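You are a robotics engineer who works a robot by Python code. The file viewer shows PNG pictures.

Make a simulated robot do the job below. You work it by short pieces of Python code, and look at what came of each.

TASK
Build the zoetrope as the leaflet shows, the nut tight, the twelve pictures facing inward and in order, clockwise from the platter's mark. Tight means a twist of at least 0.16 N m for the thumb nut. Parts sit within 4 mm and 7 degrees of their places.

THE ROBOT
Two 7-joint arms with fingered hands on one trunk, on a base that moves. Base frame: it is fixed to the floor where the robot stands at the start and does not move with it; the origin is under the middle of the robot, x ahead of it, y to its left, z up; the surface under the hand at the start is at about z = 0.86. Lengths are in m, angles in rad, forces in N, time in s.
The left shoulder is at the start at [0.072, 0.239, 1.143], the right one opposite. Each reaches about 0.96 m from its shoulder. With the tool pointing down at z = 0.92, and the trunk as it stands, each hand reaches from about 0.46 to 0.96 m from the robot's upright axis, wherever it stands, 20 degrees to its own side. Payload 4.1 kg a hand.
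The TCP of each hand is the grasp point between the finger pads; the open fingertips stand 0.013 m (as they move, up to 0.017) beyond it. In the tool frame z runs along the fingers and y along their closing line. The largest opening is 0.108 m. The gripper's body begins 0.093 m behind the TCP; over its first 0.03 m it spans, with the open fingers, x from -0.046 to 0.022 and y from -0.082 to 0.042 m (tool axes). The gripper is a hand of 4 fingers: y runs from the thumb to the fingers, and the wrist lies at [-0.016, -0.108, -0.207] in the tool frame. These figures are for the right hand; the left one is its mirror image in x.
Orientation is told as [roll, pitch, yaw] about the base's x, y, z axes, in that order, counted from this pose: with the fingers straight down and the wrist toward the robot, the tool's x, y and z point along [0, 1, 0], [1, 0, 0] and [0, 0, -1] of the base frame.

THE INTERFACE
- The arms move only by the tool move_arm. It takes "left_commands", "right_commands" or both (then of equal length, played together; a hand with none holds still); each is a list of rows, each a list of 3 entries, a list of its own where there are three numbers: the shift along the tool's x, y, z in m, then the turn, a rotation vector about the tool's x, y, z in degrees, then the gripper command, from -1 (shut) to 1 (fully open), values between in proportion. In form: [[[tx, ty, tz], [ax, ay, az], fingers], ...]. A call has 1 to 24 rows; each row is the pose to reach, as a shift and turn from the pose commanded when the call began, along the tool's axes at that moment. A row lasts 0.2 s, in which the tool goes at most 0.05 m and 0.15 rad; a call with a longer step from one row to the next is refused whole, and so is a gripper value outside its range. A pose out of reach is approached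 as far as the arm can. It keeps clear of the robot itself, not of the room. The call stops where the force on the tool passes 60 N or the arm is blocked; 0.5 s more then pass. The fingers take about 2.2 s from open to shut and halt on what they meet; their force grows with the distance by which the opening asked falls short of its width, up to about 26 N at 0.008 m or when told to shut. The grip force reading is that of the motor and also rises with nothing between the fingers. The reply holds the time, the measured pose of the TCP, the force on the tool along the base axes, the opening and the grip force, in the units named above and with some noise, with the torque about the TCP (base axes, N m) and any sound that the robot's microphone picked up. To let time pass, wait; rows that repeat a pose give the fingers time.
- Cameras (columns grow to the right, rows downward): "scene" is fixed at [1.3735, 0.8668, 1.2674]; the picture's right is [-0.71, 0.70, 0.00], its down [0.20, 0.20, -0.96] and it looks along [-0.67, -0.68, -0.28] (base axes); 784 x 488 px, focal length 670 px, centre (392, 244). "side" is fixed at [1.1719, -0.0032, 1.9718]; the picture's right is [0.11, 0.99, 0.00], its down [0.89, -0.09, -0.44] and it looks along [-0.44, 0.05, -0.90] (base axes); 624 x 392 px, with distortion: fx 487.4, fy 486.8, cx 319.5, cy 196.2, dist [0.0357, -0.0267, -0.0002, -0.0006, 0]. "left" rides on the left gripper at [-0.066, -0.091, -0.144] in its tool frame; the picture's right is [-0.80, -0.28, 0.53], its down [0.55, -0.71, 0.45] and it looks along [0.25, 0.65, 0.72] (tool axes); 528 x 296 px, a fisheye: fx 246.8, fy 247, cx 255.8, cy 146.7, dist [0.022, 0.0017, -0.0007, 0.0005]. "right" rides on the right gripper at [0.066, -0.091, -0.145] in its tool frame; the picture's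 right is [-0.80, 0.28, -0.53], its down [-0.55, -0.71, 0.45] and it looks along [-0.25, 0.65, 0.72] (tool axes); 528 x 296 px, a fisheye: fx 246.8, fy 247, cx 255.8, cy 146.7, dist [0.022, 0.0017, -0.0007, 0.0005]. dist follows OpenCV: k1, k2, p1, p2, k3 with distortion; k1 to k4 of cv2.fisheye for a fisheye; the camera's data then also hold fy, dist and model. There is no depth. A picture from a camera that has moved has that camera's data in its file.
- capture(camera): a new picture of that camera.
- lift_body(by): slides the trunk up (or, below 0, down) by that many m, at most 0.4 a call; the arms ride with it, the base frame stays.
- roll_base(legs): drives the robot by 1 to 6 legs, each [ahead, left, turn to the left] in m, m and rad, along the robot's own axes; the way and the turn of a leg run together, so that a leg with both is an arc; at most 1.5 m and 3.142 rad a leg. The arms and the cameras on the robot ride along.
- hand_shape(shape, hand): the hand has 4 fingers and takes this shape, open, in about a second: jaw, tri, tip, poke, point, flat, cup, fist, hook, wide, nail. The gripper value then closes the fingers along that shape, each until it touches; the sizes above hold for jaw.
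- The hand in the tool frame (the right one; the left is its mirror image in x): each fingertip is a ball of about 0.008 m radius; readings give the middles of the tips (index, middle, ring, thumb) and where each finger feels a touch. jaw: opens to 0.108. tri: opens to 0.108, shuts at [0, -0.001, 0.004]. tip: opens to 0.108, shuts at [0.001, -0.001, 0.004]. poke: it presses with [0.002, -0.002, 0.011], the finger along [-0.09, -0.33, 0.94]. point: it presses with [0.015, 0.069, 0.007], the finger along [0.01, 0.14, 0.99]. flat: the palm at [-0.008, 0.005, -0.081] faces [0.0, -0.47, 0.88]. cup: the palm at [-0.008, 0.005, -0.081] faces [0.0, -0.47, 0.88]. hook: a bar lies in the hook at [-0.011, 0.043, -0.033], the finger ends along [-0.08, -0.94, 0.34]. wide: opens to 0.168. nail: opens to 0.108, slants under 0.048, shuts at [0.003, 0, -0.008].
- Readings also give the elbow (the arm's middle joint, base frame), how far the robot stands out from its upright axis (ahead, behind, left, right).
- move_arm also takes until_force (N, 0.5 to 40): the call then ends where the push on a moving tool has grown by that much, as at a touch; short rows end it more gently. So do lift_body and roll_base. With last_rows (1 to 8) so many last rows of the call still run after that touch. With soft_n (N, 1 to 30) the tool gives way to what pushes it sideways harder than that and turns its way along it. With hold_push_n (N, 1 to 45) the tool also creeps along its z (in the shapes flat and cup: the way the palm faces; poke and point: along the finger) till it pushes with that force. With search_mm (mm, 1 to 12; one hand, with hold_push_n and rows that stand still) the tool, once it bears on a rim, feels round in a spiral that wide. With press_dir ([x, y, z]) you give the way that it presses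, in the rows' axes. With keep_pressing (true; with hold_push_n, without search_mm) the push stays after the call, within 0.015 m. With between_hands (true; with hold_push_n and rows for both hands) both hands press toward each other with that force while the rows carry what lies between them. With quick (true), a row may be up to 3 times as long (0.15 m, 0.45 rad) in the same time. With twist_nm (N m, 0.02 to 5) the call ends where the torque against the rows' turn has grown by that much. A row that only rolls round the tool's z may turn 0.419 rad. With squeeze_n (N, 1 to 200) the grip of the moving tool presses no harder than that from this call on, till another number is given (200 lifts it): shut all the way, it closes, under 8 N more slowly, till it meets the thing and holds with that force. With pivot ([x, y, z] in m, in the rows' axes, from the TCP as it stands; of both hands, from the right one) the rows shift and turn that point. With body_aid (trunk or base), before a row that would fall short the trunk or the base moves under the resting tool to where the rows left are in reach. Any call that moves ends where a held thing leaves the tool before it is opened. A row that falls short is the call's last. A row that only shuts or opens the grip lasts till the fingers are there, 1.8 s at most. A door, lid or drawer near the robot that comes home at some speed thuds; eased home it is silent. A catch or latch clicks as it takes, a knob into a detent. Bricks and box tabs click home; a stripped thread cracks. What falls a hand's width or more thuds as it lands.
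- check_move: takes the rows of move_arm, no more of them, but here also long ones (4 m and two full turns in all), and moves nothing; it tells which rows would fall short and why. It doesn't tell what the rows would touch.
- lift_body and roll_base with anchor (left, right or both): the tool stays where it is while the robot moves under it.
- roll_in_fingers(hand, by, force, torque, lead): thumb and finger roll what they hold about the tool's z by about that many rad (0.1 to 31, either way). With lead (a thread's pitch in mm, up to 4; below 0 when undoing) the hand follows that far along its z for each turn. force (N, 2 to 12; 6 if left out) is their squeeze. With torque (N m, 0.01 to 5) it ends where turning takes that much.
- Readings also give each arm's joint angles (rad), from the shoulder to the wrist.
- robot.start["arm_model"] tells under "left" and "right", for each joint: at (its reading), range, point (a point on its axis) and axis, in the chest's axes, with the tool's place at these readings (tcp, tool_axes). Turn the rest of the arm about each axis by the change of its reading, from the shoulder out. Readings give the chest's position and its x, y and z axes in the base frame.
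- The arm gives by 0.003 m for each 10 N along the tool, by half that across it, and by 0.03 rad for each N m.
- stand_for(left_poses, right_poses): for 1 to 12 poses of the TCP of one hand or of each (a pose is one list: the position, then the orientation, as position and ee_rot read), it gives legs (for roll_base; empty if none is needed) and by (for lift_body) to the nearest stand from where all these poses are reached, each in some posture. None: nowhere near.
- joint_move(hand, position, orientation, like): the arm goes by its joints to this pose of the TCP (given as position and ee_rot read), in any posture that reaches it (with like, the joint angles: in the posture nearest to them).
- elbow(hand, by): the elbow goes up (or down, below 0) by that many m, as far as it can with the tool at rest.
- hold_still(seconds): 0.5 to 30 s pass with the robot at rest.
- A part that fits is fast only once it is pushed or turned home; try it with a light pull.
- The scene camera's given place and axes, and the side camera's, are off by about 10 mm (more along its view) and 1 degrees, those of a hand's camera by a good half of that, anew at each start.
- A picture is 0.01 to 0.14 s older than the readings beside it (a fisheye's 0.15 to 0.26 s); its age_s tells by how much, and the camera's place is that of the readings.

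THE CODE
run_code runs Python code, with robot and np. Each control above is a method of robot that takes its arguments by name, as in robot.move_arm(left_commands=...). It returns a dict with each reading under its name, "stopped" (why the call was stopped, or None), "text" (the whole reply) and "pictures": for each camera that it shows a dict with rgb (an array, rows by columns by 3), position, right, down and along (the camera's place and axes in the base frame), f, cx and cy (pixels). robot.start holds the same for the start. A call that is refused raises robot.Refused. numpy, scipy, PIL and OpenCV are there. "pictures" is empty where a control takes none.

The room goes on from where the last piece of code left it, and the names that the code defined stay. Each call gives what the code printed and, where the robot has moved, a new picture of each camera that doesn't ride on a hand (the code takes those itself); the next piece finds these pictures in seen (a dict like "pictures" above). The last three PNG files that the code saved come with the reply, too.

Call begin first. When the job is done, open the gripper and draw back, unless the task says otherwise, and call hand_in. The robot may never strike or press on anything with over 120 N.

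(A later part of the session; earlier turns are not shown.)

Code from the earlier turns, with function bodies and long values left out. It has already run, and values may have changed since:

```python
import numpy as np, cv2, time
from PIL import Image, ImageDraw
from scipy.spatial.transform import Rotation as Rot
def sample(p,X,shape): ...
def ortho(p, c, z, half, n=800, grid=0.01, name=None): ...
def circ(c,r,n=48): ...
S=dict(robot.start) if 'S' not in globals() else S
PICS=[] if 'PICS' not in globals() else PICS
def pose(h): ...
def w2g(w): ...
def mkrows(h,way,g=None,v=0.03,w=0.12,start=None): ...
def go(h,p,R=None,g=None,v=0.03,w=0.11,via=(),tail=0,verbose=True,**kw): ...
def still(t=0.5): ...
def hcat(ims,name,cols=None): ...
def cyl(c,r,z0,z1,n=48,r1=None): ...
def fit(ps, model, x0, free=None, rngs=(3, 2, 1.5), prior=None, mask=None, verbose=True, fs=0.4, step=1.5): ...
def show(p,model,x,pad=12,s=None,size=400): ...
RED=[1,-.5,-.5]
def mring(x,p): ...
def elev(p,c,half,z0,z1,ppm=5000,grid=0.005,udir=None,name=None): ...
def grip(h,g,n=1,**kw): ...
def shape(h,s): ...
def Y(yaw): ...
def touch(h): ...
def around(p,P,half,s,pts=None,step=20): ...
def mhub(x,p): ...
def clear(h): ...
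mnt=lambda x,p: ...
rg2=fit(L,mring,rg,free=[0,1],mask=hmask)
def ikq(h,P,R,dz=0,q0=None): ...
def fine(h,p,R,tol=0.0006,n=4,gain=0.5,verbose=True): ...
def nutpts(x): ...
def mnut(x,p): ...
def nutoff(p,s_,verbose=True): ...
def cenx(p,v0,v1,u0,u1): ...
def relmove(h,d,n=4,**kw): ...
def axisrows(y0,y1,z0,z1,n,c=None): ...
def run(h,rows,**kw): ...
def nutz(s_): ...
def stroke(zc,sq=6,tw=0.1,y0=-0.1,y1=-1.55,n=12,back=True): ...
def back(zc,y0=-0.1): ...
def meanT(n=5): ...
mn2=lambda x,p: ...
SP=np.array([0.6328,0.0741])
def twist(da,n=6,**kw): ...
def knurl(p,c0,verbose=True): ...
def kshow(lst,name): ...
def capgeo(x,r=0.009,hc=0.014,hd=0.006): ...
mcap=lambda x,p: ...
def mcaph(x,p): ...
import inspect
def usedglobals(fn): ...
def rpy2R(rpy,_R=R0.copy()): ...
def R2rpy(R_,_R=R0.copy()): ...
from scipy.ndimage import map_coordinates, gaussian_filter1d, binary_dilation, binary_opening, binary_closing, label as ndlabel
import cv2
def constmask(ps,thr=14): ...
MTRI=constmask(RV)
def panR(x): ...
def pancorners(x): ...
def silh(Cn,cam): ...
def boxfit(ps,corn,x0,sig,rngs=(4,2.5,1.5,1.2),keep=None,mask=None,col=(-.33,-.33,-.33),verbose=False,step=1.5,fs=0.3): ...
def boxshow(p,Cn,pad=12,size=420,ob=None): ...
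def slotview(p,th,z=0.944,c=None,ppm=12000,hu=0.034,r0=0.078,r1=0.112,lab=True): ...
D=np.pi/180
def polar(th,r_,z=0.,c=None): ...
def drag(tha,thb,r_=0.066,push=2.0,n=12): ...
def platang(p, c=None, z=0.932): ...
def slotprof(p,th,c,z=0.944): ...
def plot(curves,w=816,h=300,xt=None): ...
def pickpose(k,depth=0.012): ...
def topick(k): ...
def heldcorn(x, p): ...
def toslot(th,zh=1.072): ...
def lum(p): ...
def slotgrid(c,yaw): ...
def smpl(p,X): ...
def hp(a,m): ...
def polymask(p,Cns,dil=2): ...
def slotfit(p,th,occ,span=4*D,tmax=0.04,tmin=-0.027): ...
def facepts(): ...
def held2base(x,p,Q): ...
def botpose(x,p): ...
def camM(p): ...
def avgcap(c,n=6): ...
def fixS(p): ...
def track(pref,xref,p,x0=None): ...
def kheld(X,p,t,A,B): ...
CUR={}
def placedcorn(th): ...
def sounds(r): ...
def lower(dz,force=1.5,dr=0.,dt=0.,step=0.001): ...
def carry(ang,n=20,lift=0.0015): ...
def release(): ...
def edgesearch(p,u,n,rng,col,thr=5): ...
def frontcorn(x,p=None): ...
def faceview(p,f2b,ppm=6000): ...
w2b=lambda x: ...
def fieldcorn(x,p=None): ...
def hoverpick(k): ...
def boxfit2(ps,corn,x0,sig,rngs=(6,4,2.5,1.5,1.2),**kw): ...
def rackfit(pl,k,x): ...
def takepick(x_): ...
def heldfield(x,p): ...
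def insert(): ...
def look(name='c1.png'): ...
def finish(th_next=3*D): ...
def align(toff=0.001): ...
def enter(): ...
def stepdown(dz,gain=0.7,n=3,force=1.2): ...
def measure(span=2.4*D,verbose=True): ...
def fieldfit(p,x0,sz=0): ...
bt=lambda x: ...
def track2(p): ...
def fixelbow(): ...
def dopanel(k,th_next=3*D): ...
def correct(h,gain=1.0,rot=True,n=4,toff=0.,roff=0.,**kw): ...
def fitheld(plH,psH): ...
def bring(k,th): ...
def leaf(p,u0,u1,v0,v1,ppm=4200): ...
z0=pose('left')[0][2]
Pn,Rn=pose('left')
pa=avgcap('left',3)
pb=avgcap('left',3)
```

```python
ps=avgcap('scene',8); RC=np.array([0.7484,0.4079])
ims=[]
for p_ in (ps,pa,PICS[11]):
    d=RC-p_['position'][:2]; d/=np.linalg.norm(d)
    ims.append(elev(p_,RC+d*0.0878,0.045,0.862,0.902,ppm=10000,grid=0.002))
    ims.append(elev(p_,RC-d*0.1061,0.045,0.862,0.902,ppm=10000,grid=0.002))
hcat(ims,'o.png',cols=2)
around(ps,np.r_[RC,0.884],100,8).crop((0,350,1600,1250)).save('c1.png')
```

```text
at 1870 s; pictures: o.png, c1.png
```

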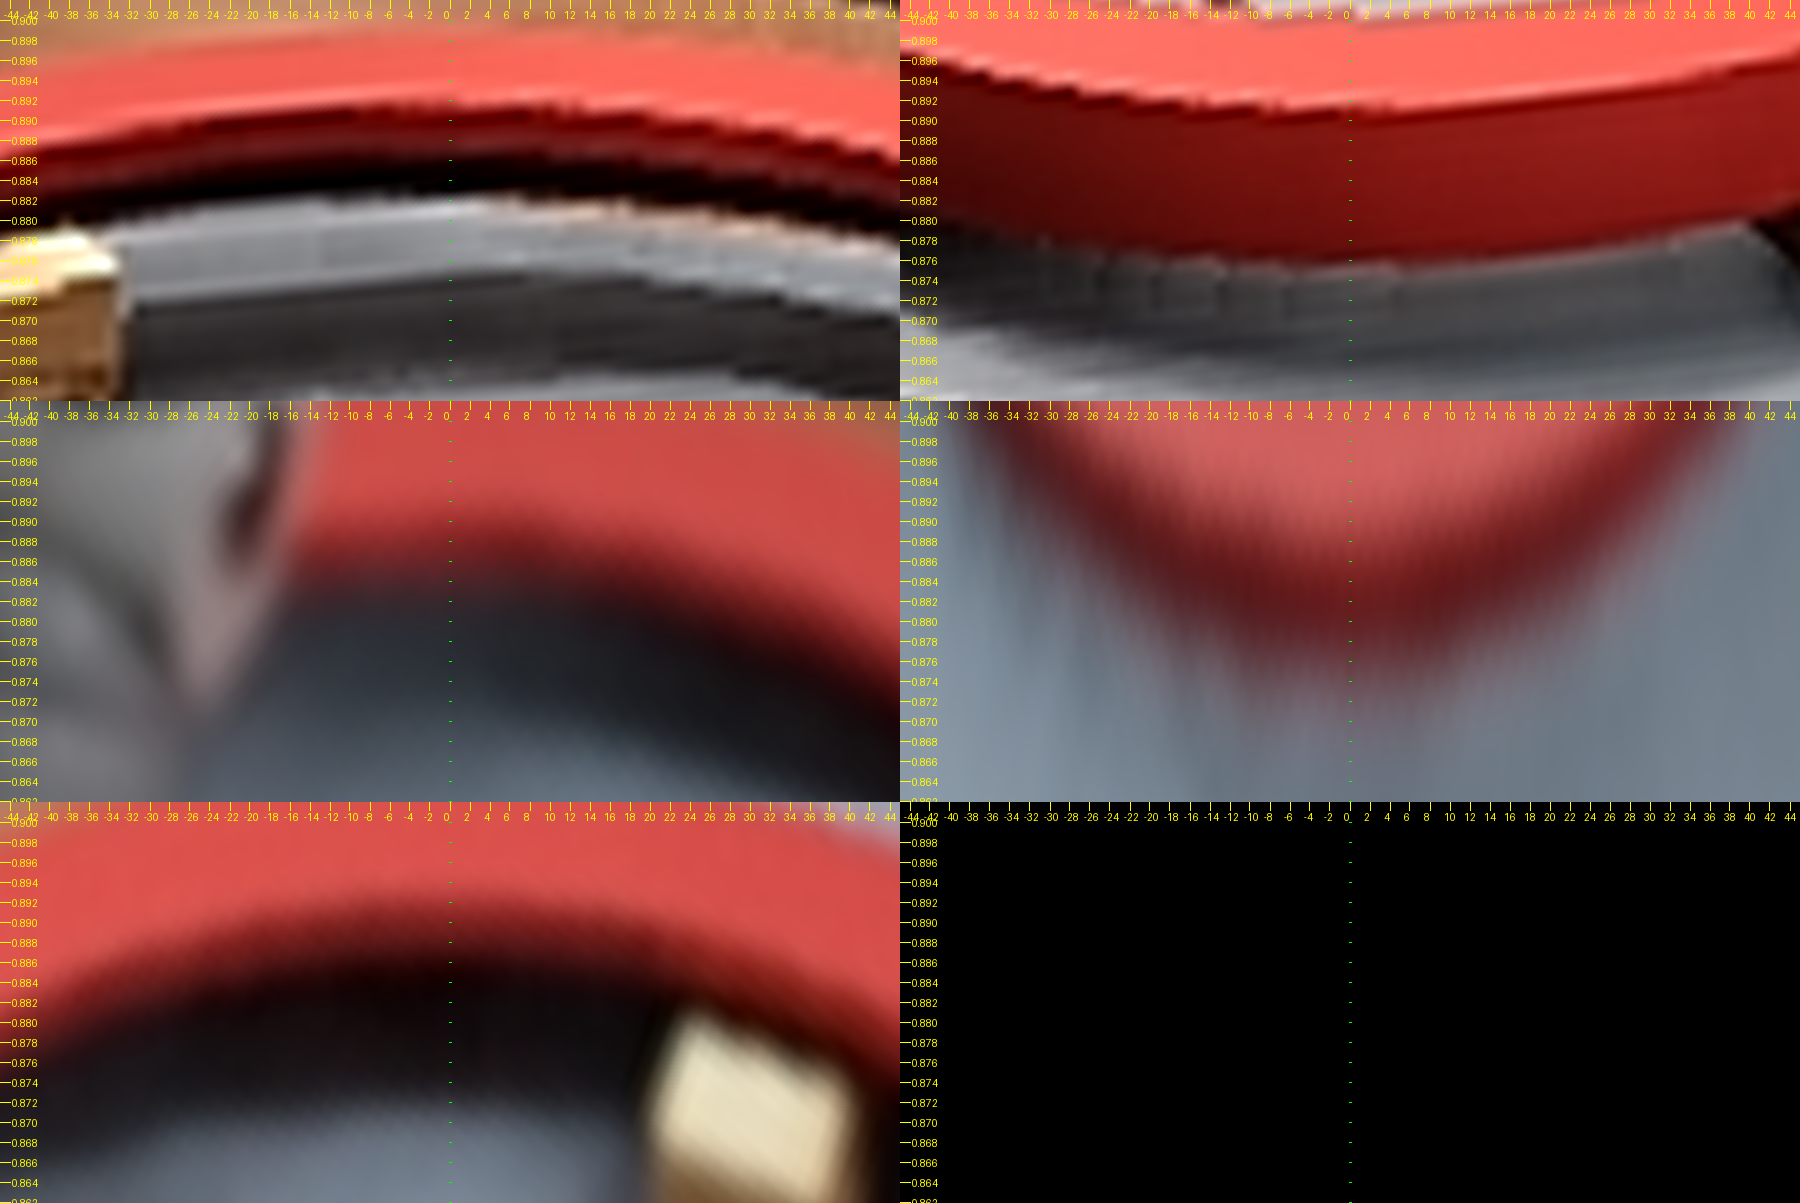

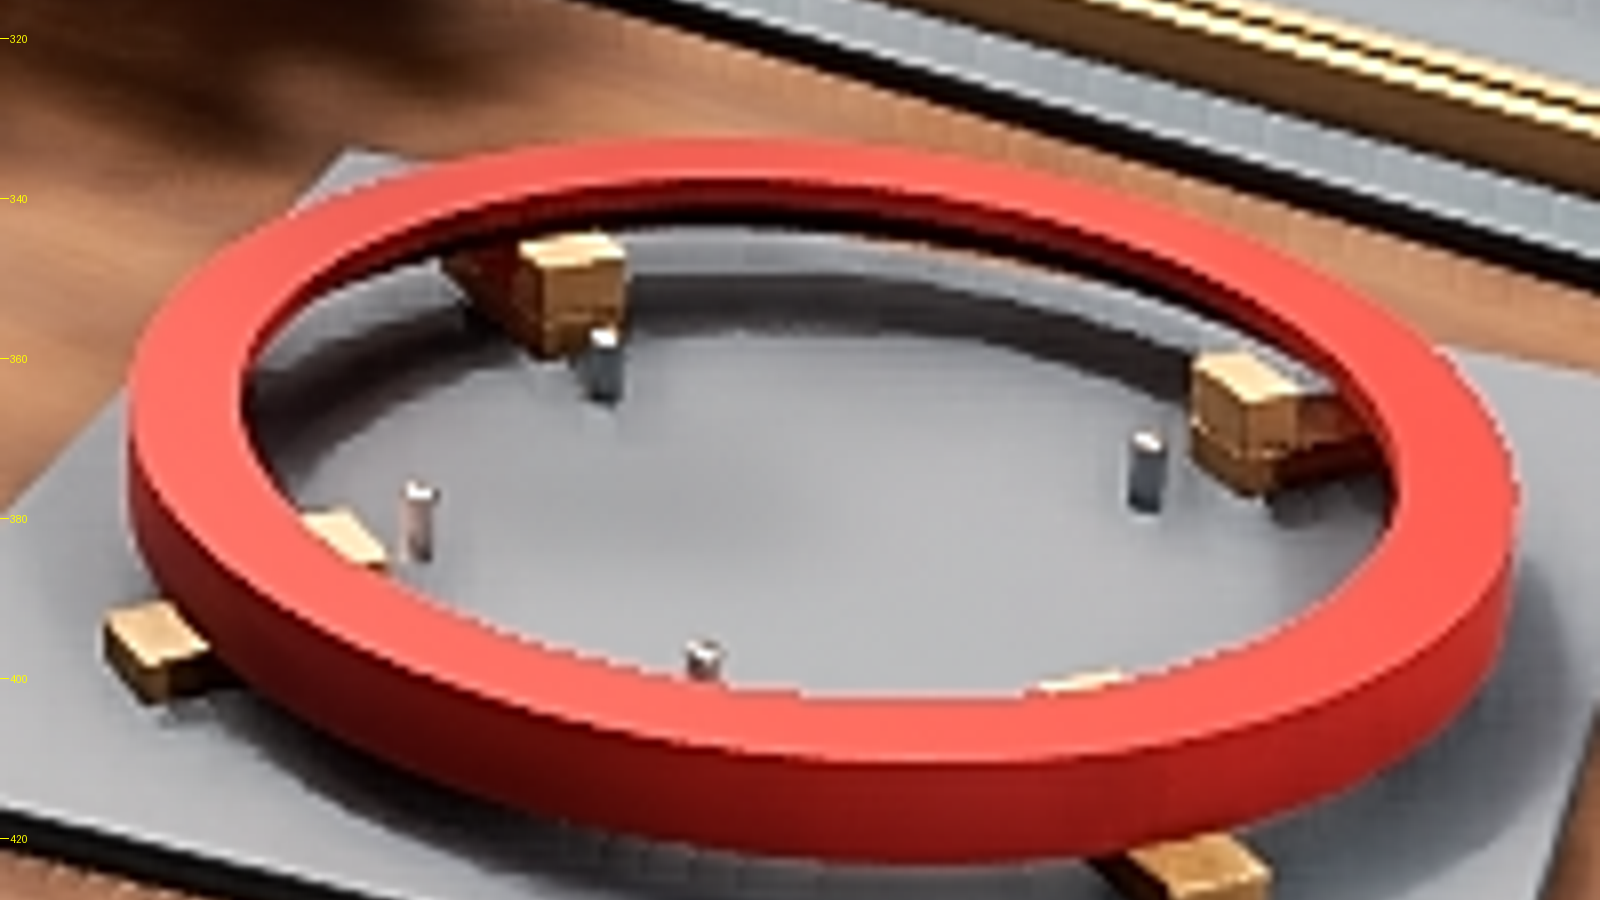

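```python
def unwrap(p,z,r0=0.076,r1=0.114,c=None,ppm=9000,ppd=5,th0=195):
    c=SP if c is None else c
    th=(th0-np.arange(0,360,1/ppd))*D; rr=np.arange(r1,r0,-1/ppm)
    X=np.stack([c[0]+rr[:,None]*np.cos(th),c[1]+rr[:,None]*np.sin(th),np.full((len(rr),len(th)),z)],-1)
    im=Image.fromarray(sample(p,X,X.shape[:2])); dr=ImageDraw.Draw(im)
    for r_ in np.arange(np.ceil(r0*200)/200,r1,0.005):
        v=(r1-r_)*ppm; dr.text((2,v-5),'%d'%round(r_*1000),fill=(255,255,0))
        for t_ in range(0,360,15): dr.line([(t_*ppd-2,v),(t_*ppd+2,v)],fill=(0,255,0))
    for t_ in range(15,360,30): dr.text((t_*ppd-8,1),'%d'%((th0-t_)%360),fill=(255,255,0))
    return im
def overview(z=1.13):
    go('left',np.array([0.645,0.205,z]),rpy2R([0,0.14,0]),v=0.022,tail=1,verbose=False); still(0.6); return avgcap('left',4)
go('left',np.array([0.66,0.36,1.13]),Y(0),v=0.025,via=[(np.array([0.69,0.48,1.10]),Y(0))],verbose=False)
po=overview()
unwrap(po,1.042).save('u.png'); ortho(po,SP,1.042,0.125,n=900,grid=0.02).save('o.png')
```

```text
at 1875 s; pictures: scene, side, u.png, o.png
```

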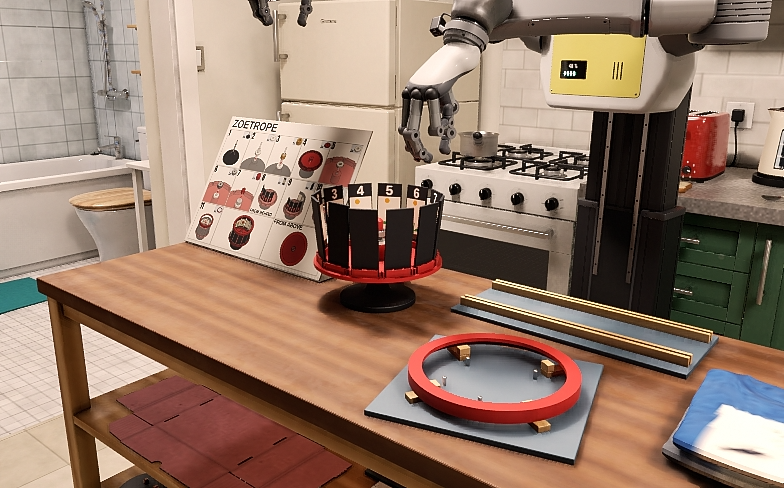

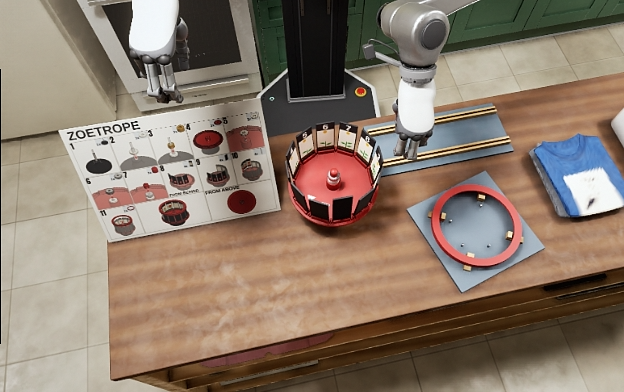

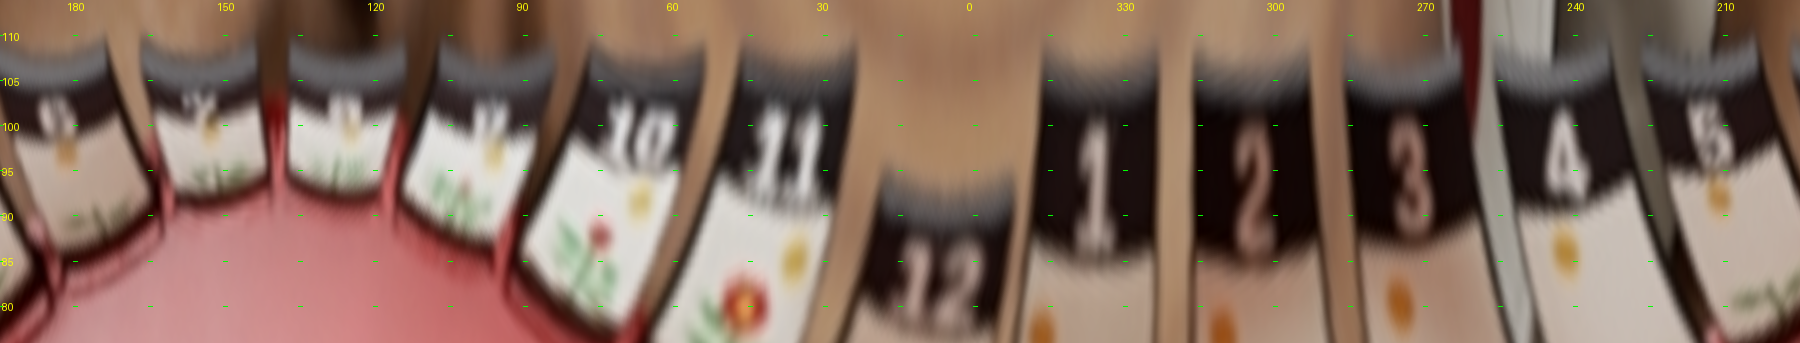

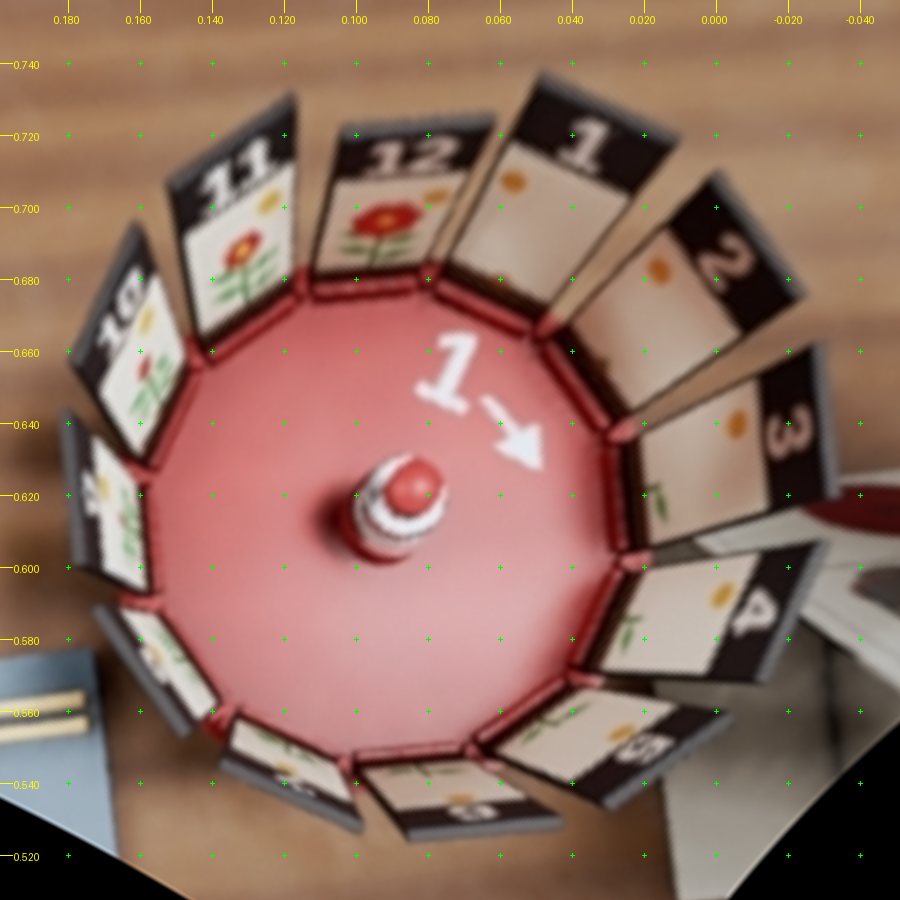

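```python
shape('left','poke'); still(0.5); print(S['left_fingertips'])
BALL=np.array([-0.003,0.0006,0.003])
def ballpose(th,r_,z,yaw,pitch=-0.15):
    Rb=rpy2R([0,pitch,yaw]); return polar(th,r_,z)-Rb@BALL,Rb
def yawfor(thd): return float(np.interp(thd,[0,155,185,215,305,335,365],[0,0,-0.25,-0.6,-0.6,-0.3,0]))
def flipin(thd,rin=0.101,z=1.036,prev=None):
    yw=yawfor(thd); th=thd*D
    if prev is None:
        a=ballpose(th,0.124,1.075,yw); go('left',*ballpose(th,0.124,z,yw),v=0.012,via=[a],tail=1,verbose=False)
    else:
        mid=(thd+prev)/2; go('left',*ballpose(th,0.124,z,yw),v=0.012,via=[ballpose(mid*D,0.126,z,yawfor(mid))],tail=1,verbose=False)
    rows=[ballpose(th,r_,z,yw) for r_ in list(np.linspace(0.119,rin,6))+[rin]]
    r=run('left',rows,until_force=2.0); Pn,Rn=pose('left'); b=Pn+Rn@BALL
    print(thd,'ball r %.1f z %.4f'%(np.hypot(*(b[:2]-SP))*1e3,b[2]),S['left_contact_force'],r['stopped'],touch('left'),'q4',S['left_joint angles'][3],clear('left').min())
    run('left',[ballpose(th,r_,z,yw) for r_ in (0.108,0.117,0.124)])
flipin(35); flipin(65,prev=35); flipin(95,prev=65)
Pn,Rn=pose('left'); go('left',Pn+[0,0,0.04],Rn,v=0.015,verbose=False)
po=overview()
unwrap(po,1.042).save('u.png'); ortho(po,SP,1.042,0.125,n=700,grid=0.02).save('o.png')
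```

```text
[[-0.0022, 0.0072, 0.0056], [0.0098, -0.0043, -0.051], [0.0274, -0.008, -0.0596], [-0.0053, -0.0028, -0.0423]]
35 ball r 100.2 z 1.0353 [-0.4, -0.3, -0.3] None None q4 1.339 0.225
65 ball r 99.9 z 1.0354 [0.5, 0.0, 0.4] None None q4 1.567 0.26
95 ball r 99.2 z 1.0358 [0.4, -0.6, -0.5] None None q4 1.768 0.276
at 1895 s; pictures: scene, side, u.png, o.png
```

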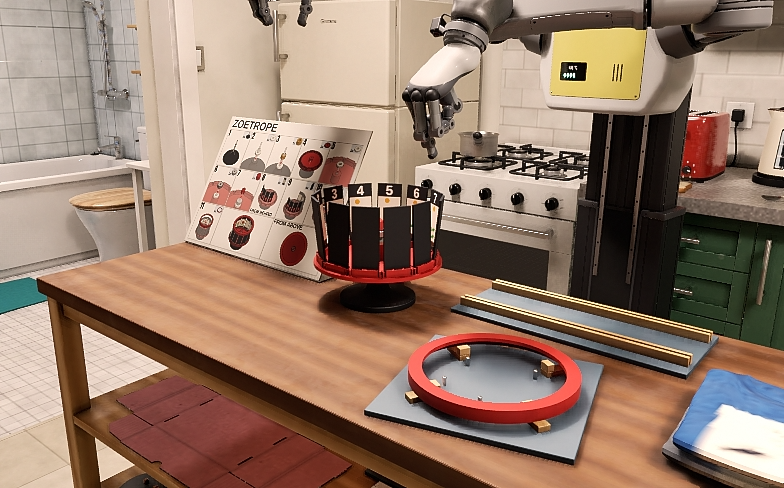

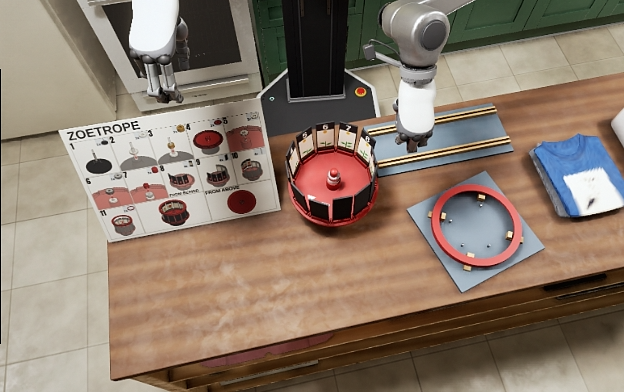

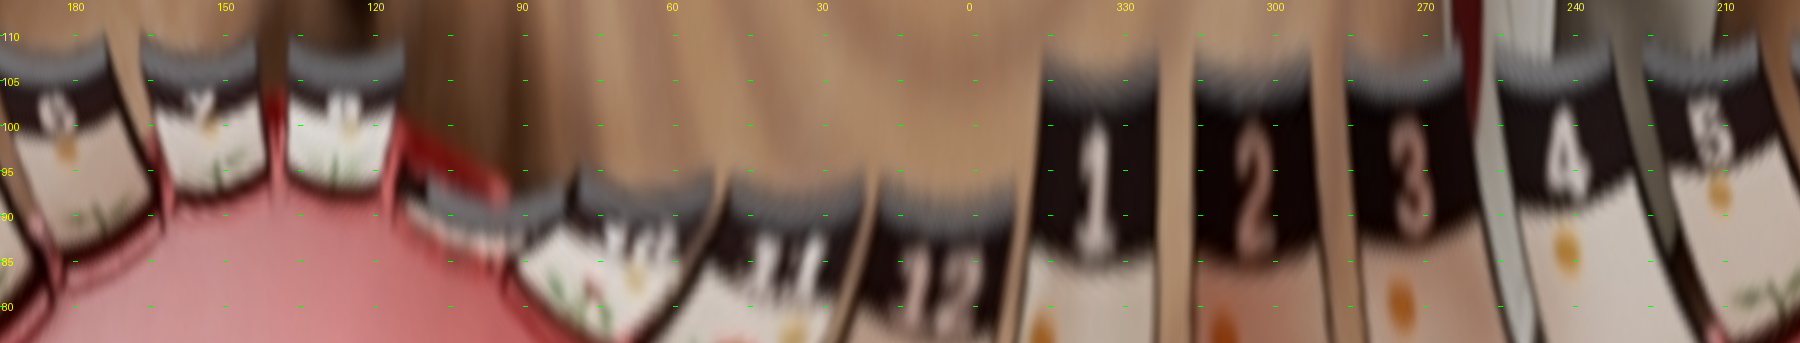

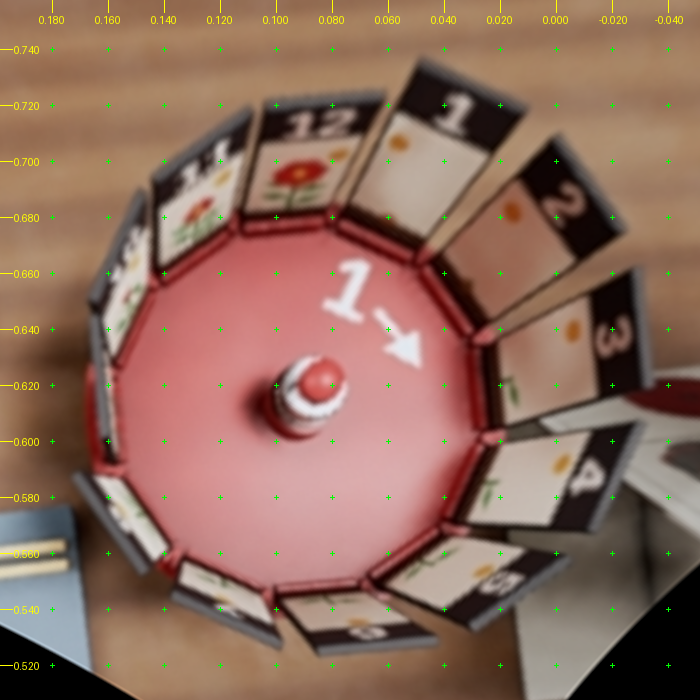

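```python
prev=None
for thd in (125,155,185,215,245,275,305,335):
    flipin(thd,rin=0.1015,prev=prev); prev=thd
Pn,Rn=pose('left'); go('left',Pn+[0,0,0.05],Rn,v=0.015,verbose=False)
go('left',np.array([0.68,0.12,1.12]),Y(0),v=0.02,verbose=False)
po=overview()
unwrap(po,1.042).save('u.png'); ortho(po,SP,1.042,0.125,n=700,grid=0.02).save('o.png')
```

```text
125 ball r 100.6 z 1.0350 [0.0, -0.2, 0.5] None None q4 1.929 0.261
155 ball r 100.5 z 1.0355 [0.5, -0.1, -0.4] None None q4 1.983 0.229
185 ball r 102.6 z 1.0358 [0.4, -0.4, 0.3] None None q4 1.963 0.207
215 ball r 101.8 z 1.0347 [-0.1, 0.1, -0.1] None None q4 1.813 0.178
245 ball r 101.9 z 1.0375 [-0.2, -0.2, 0.4] None None q4 1.616 0.146
275 ball r 101.8 z 1.0347 [-0.1, 0.4, 0.8] None None q4 1.4 0.152
305 ball r 102.2 z 1.0358 [-0.6, 0.0, 0.0] None None q4 1.204 0.167
335 ball r 101.5 z 1.0358 [-0.4, 0.3, -0.2] None None q4 1.134 0.174
at 1938 s; pictures: scene, side, u.png, o.png
```

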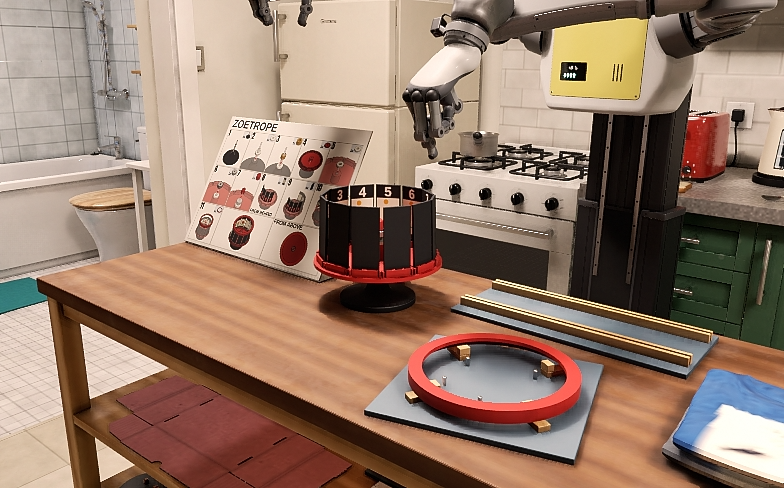

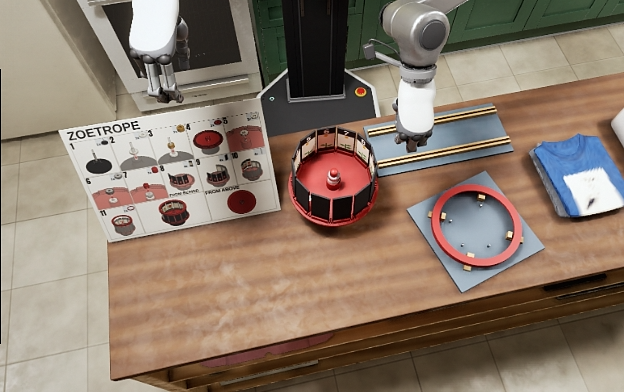

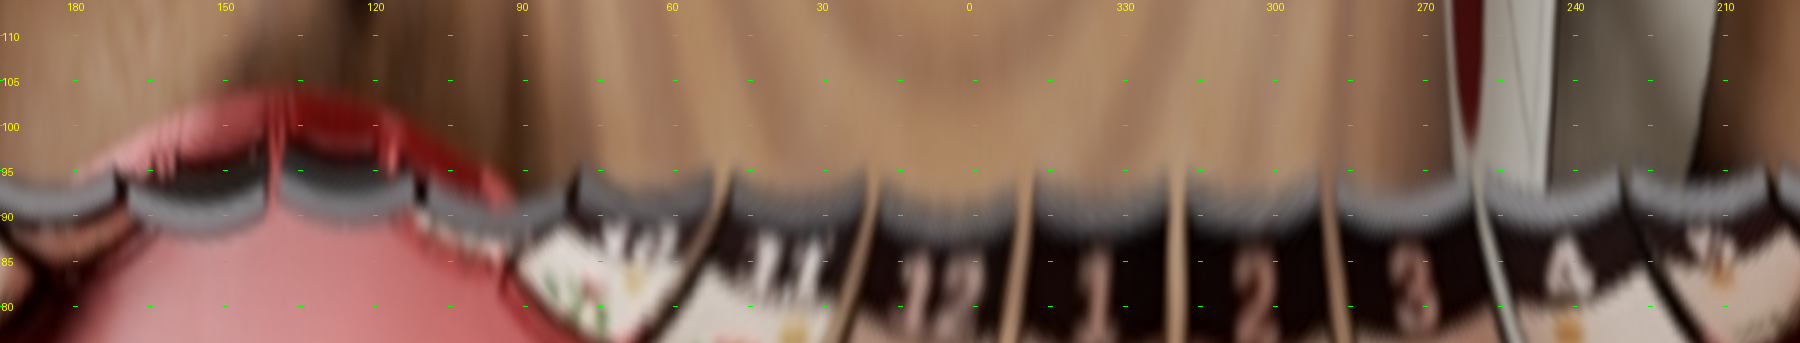

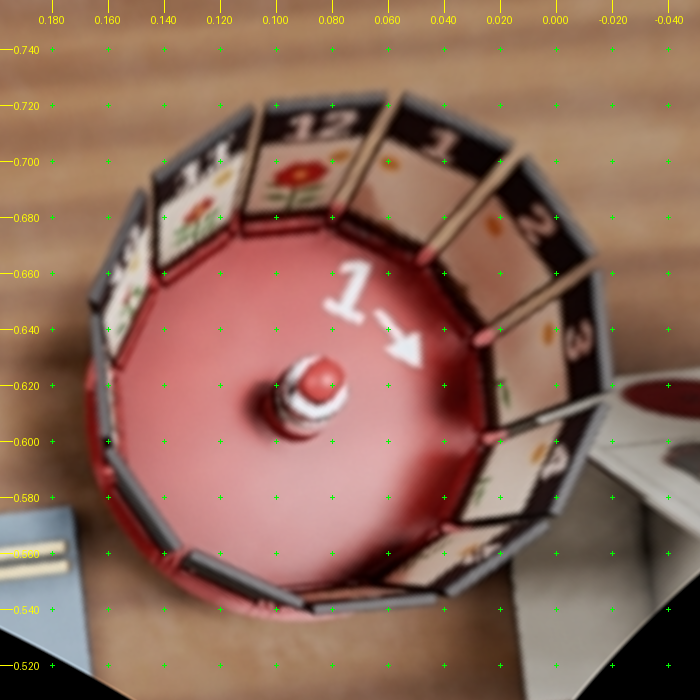

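```python
shape('left','tri'); grip('left',w2g(0.038),2); still(0.5); print(S['left_fingertips'],S['left_gripper_width'])
RC=np.array([0.7484,0.4079])
for a_,pit in((22,0.1),(22,0.0),(30,0.1)):
    Rg=rpy2R([0,pit,a_*D]); pg=np.r_[RC+0.097*np.array([np.cos(a_*D),np.sin(a_*D)]),0.8885]
    print(a_,pit,ikq('left',pg,Rg),ikq('left',pg,Rg,-0.05),ikq('left',pg+[0,0,0.2],Rg),ikq('left',pg-[0.05,0,0],Rg))
print(ikq('left',polar(5*D,0.097,1.045),rpy2R([0,0.1,5*D])),S['chest position'],S['stands out'],S['robot x, y, heading'])
```

```text
[[-0.0098, 0.028, 0.0045], [0.0085, 0.027, 0.0035], [0.0269, -0.0085, -0.0582], [0.0019, -0.0268, 0.0027]] 0.0395
22 0.1 (array([ 1.23,  0.38, -2.02,  0.37,  1.56, -0.45,  1.04]), 4.465) (array([ 1.28,  0.41, -1.89,  0.37,  1.56, -0.56,  0.91]), 3.441) (array([ 1.46,  0.47, -1.68,  0.37,  1.57, -0.83,  0.71]), 1.762) (array([ 1.22,  0.39, -1.87,  0.37,  1.56, -0.57,  0.9 ]), 1.589)
22 0.0 (array([ 1.23,  0.36, -2.2 ,  0.36,  1.56, -0.37,  1.2 ]), 3.745) (array([ 1.28,  0.39, -2.03,  0.37,  1.56, -0.48,  1.03]), 2.639) (array([ 1.46,  0.46, -1.75,  0.37,  1.56, -0.78,  0.76]), 0.835) (array([ 1.22,  0.38, -2.01,  0.37,  1.56, -0.49,  1.02]), 0.757)
30 0.1 (array([ 1.23,  0.38, -2.07,  0.37,  1.56, -0.5 ,  1.19]), 4.271) (array([ 1.29,  0.41, -1.95,  0.37,  1.56, -0.6 ,  1.07]), 3.264) (array([ 1.46,  0.47, -1.74,  0.37,  1.57, -0.87,  0.86]), 1.622) (array([ 1.22,  0.39, -1.94,  0.37,  1.56, -0.61,  1.06]), 1.438)
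(array([ 1.46,  0.26, -1.5 ,  0.92,  1.09, -1.07,  1.22]), 0.0) [-0.0996, 0.101, 1.3334] [0.794, 0.293, 0.457, 0.537] [-0.0763, 0.1034, -0.002]
at 1941 s; pictures: scene, side
```

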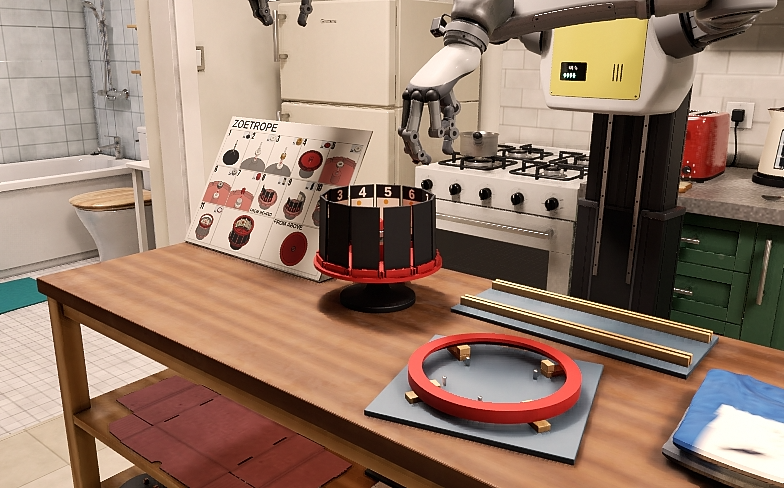

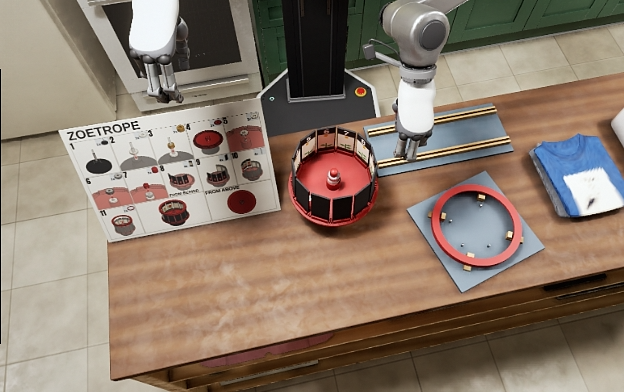

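```python
AG=202*D; Rg=rpy2R([0,-0.15,AG-np.pi]); band=np.r_[RC+0.097*np.array([np.cos(AG),np.sin(AG)]),0.8855]
pg=band-Rg@np.array([0,-0.001,0.0036]); print(pg,ikq('left',pg,Rg))
go('left',pg+[0,0,0.035],Rg,v=0.022,via=[(np.array([0.65,0.33,1.13]),Y(0.2)),(pg+[0,0,0.10],Rg)],tail=1)
if not -1.85<S['left_joint angles'][2]<-1.25: fixelbow()
fine('left',pg+[0,0,0.03],Rg,n=2); still(0.5)
pl=avgcap('left',3); ps=avgcap('scene',3)
rg3=fit([pl],mring,rg2,free=[0,1],mask=lambda p,u:~binary_dilation(MTRI,iterations=4)[np.clip(u[:,1].astype(int),0,295),np.clip(u[:,0].astype(int),0,527)])
print(rg3)
hcat([show(pl,mring,rg3,size=800),around(ps,band+[0,0,0.02],50,8)],'c1.png')
```

```text
[0.6589 0.3717 0.8892] (array([ 0.96,  0.78, -1.49,  1.42,  0.31, -1.03,  1.8 ]), 0.0)
 left t 1944.6 p [0.6584, 0.373, 0.9239] rot [0.002, -0.153, 0.382] F [-1.1, -0.8, 0.3] T [0.0, 0.02, 0.01] w 0.0395 gf 0.1 stop: None
fine left [0.1 0.1 0.5] rot 0.005 n 1 t 1947.3
fit [0.748  0.4078 0.1061 0.8767 0.8911 0.0878] n 289 med 0.23
[0.748  0.4078 0.1061 0.8767 0.8911 0.0878]
at 1948 s; pictures: scene, side, c1.png
```

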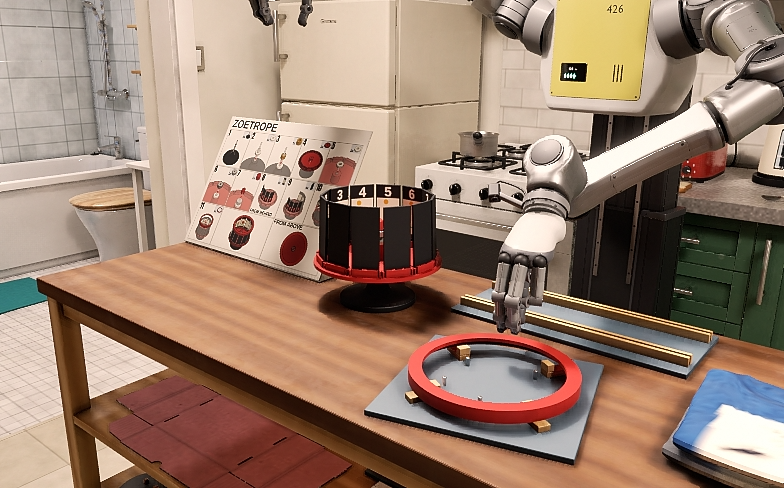

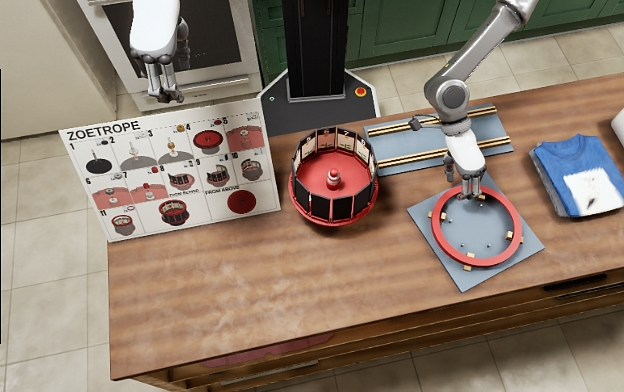

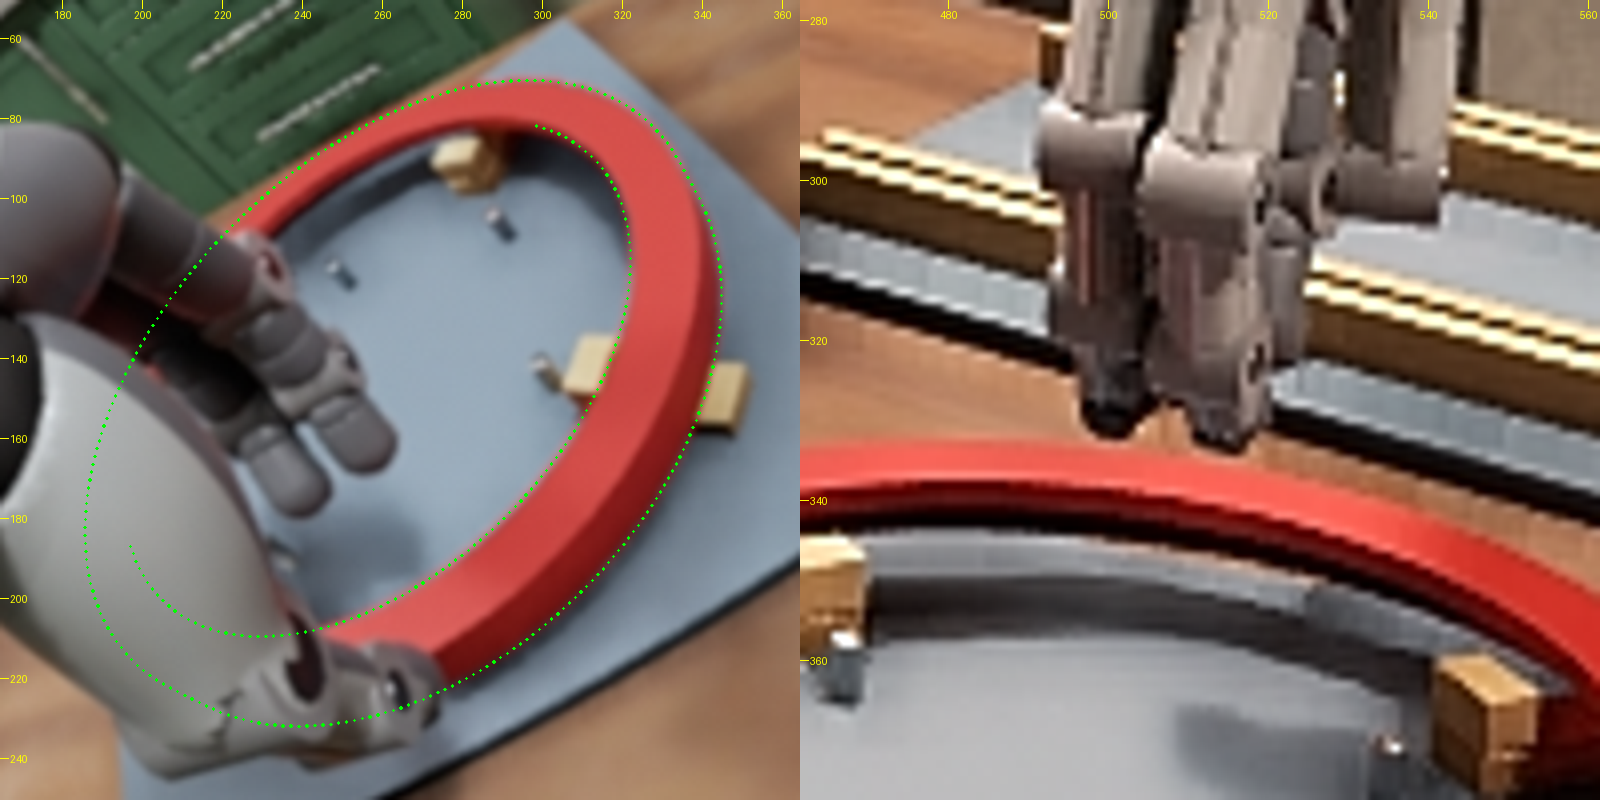

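```python
pg2=pg+[-0.0003,0,-0.0005]
r=run('left',mkrows('left',[(pg2+[0,0,0.002],Rg)],v=0.004),until_force=2.0); print(r['stopped'])
fine('left',pg2,Rg,n=3)
grip('left',-1,2,squeeze_n=7); still(0.6)
def touchw():
    Pn,Rn=pose('left'); return [None if t is None else np.round(Pn+Rn@np.array(t),4).tolist() for t in touch('left')],np.round(Pn+np.array(S['left_fingertips'])@Rn.T,4)[[0,1,3],2]
print(S['left_mean force'],S['left_gripper_width'],S['left_gripper_force'],touch('left'),touchw())
pl=avgcap('left',3); ps=avgcap('scene',4)
hcat([show(pl,mring,rg3,size=800),around(ps,band+[0,0,0.01],40,10)],'c1.png')
```

```text
None
fine left [ 0.7 -0.1 -0.2] rot 0.004 n 2 t 1951.8
[0.05, 0.33, -0.04] 0.0132 6.0 [[-0.0112, 0.0059, 0.0026], [0.0105, 0.005, 0.0027], None, [-0.0008, -0.0116, 0.0038]] ([[0.6693, 0.3636, 0.8867], [0.6603, 0.3834, 0.8865], None, [0.6495, 0.3669, 0.8829]], array([0.8861, 0.8863, 0.8829]))
at 1954 s; pictures: scene, side, c1.png
```

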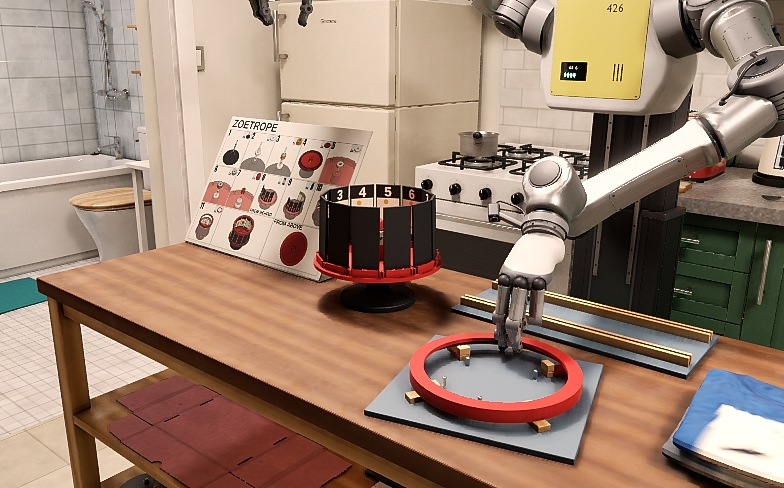

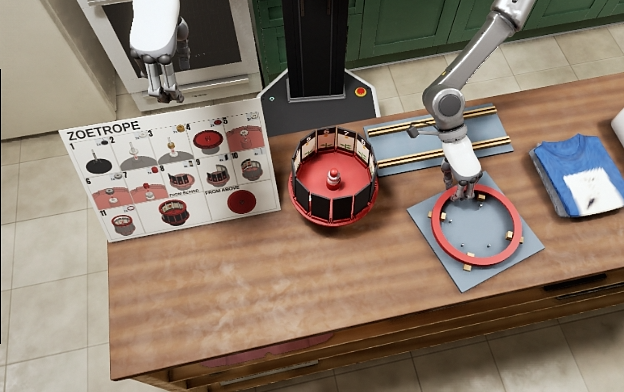

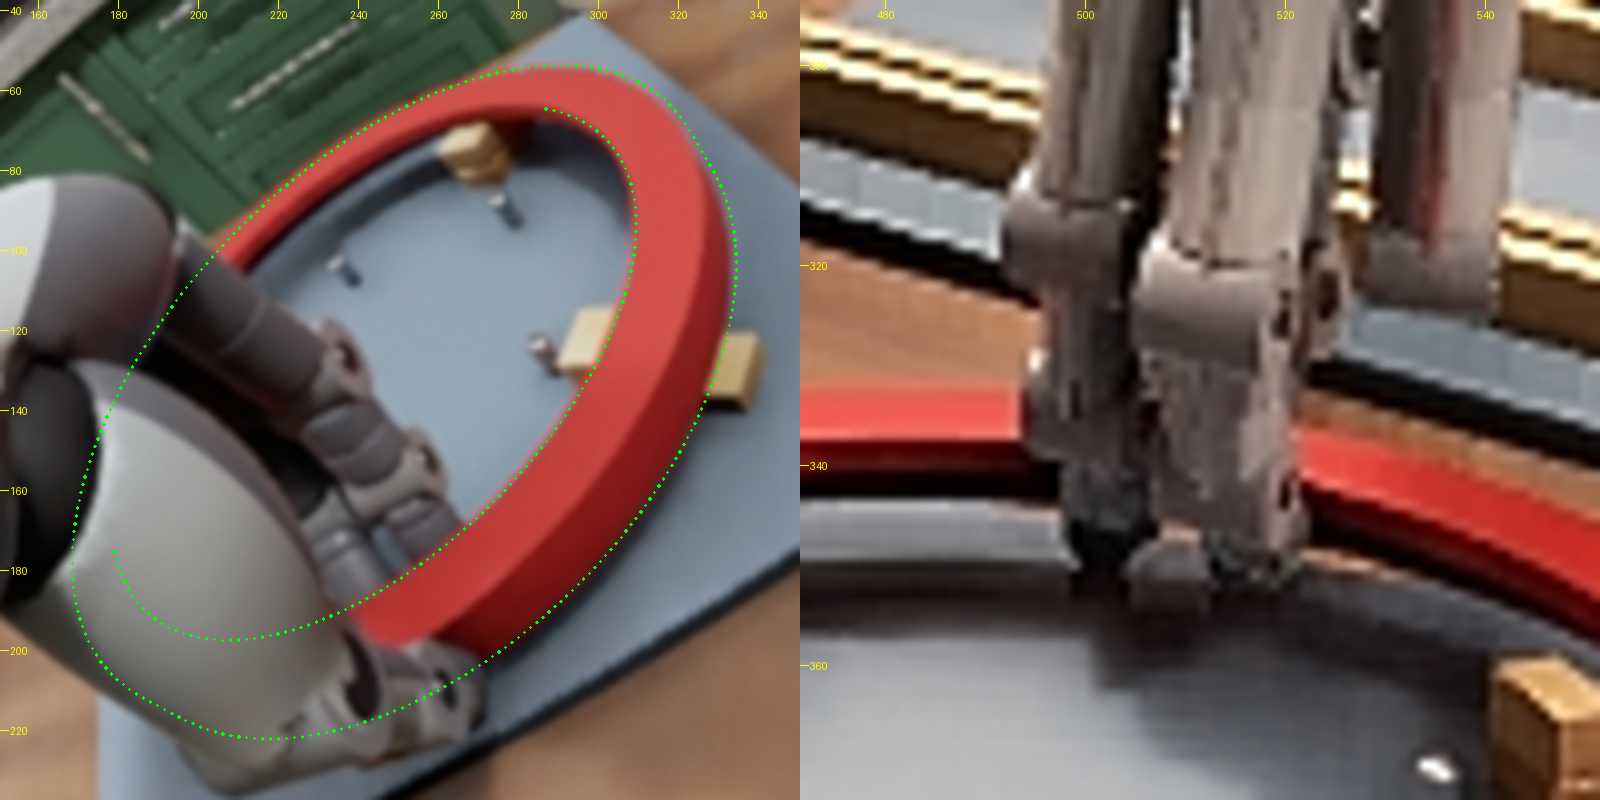

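```python
def mring3(x,p):
    Q=Rot.from_rotvec([x[3],x[4],0]).as_matrix(); c=np.array(x[:3]); n_=Q[:,2]
    Xo=cyl([0,0],0.1061,-0.0148,0,96)@Q.T+c; Xi=circ([0,0,0],0.0878,96)@Q.T+c
    cam=np.array(p['position']); 
    return [(Xo,'hull',RED),(Xi,'loop',-np.array(RED),lambda P,u:((P[:,:2]-c[:2])@(cam[:2]-c[:2]))>-0.002)]
MRG=binary_dilation(MTRI,iterations=2)
m_=np.zeros(MRG.shape,np.uint8); cv2.circle(m_,(255,208),20,1,-1); cv2.circle(m_,(248,168),20,1,-1); MRG=MRG|(m_>0)
def rmask(p,u):
    if p['cam']!='left': return np.ones(len(u),bool)
    return ~MRG[np.clip(u[:,1].astype(int),0,295),np.clip(u[:,0].astype(int),0,527)]
def ringfit(ps_,x0,free=(0,1,2,3,4),rngs=(6,4,2.5,1.5)):
    x=fit(ps_,mring3,x0,free=list(free),rngs=rngs[:2],mask=rmask,verbose=False,fs=2.0)
    return fit(ps_,mring3,x,free=list(free),rngs=rngs[2:],mask=rmask,verbose=False)
grip('left',-1,3,squeeze_n=17); still(0.5); print(S['left_mean force'],S['left_torque'],S['left_gripper_width'],S['left_gripper_force'],touchw())
pl=avgcap('left',3); ps=avgcap('scene',3); xr=ringfit([pl,ps],[0.747,0.4075,0.8911,0,0]); print(np.round(xr,4))
Pn,Rn=pose('left'); r=run('left',[(Pn+[0,0,0.002*i],Rn) for i in range(1,9)]); still(1.0)
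print(S['left_mean force'],S['left_torque'],S['left_gripper_width'],S['left_gripper_force'],touchw(),sounds(r))
pl=avgcap('left',3); ps=avgcap('scene',3); xr=ringfit([pl,ps],xr+[0,0,0.012,0,0]); print(np.round(xr,4))
hcat([show(pl,mring3,xr,size=800),show(ps,mring3,xr,size=1100)],'c1.png')
```

```text
[0.29, -0.18, 0.27] [-0.03, 0.07, 0.0] 0.0106 16.3 ([[0.6706, 0.3647, 0.886], [0.6609, 0.3844, 0.8852], None, [0.65, 0.3684, 0.8824]], array([0.8867, 0.8861, 0.8832]))
[0.7467 0.4107 0.8916 0.0004 0.0015]
[0.22, 0.06, -0.5] [0.0, 0.06, 0.02] 0.0106 16.2 ([[0.6694, 0.3644, 0.9026], [0.6614, 0.3837, 0.9031], None, [0.6504, 0.3682, 0.8996]], array([0.9021, 0.9014, 0.8988])) []
[ 0.7451  0.4084  0.9119 -0.0096 -0.0542]
at 1959 s; pictures: scene, side
```

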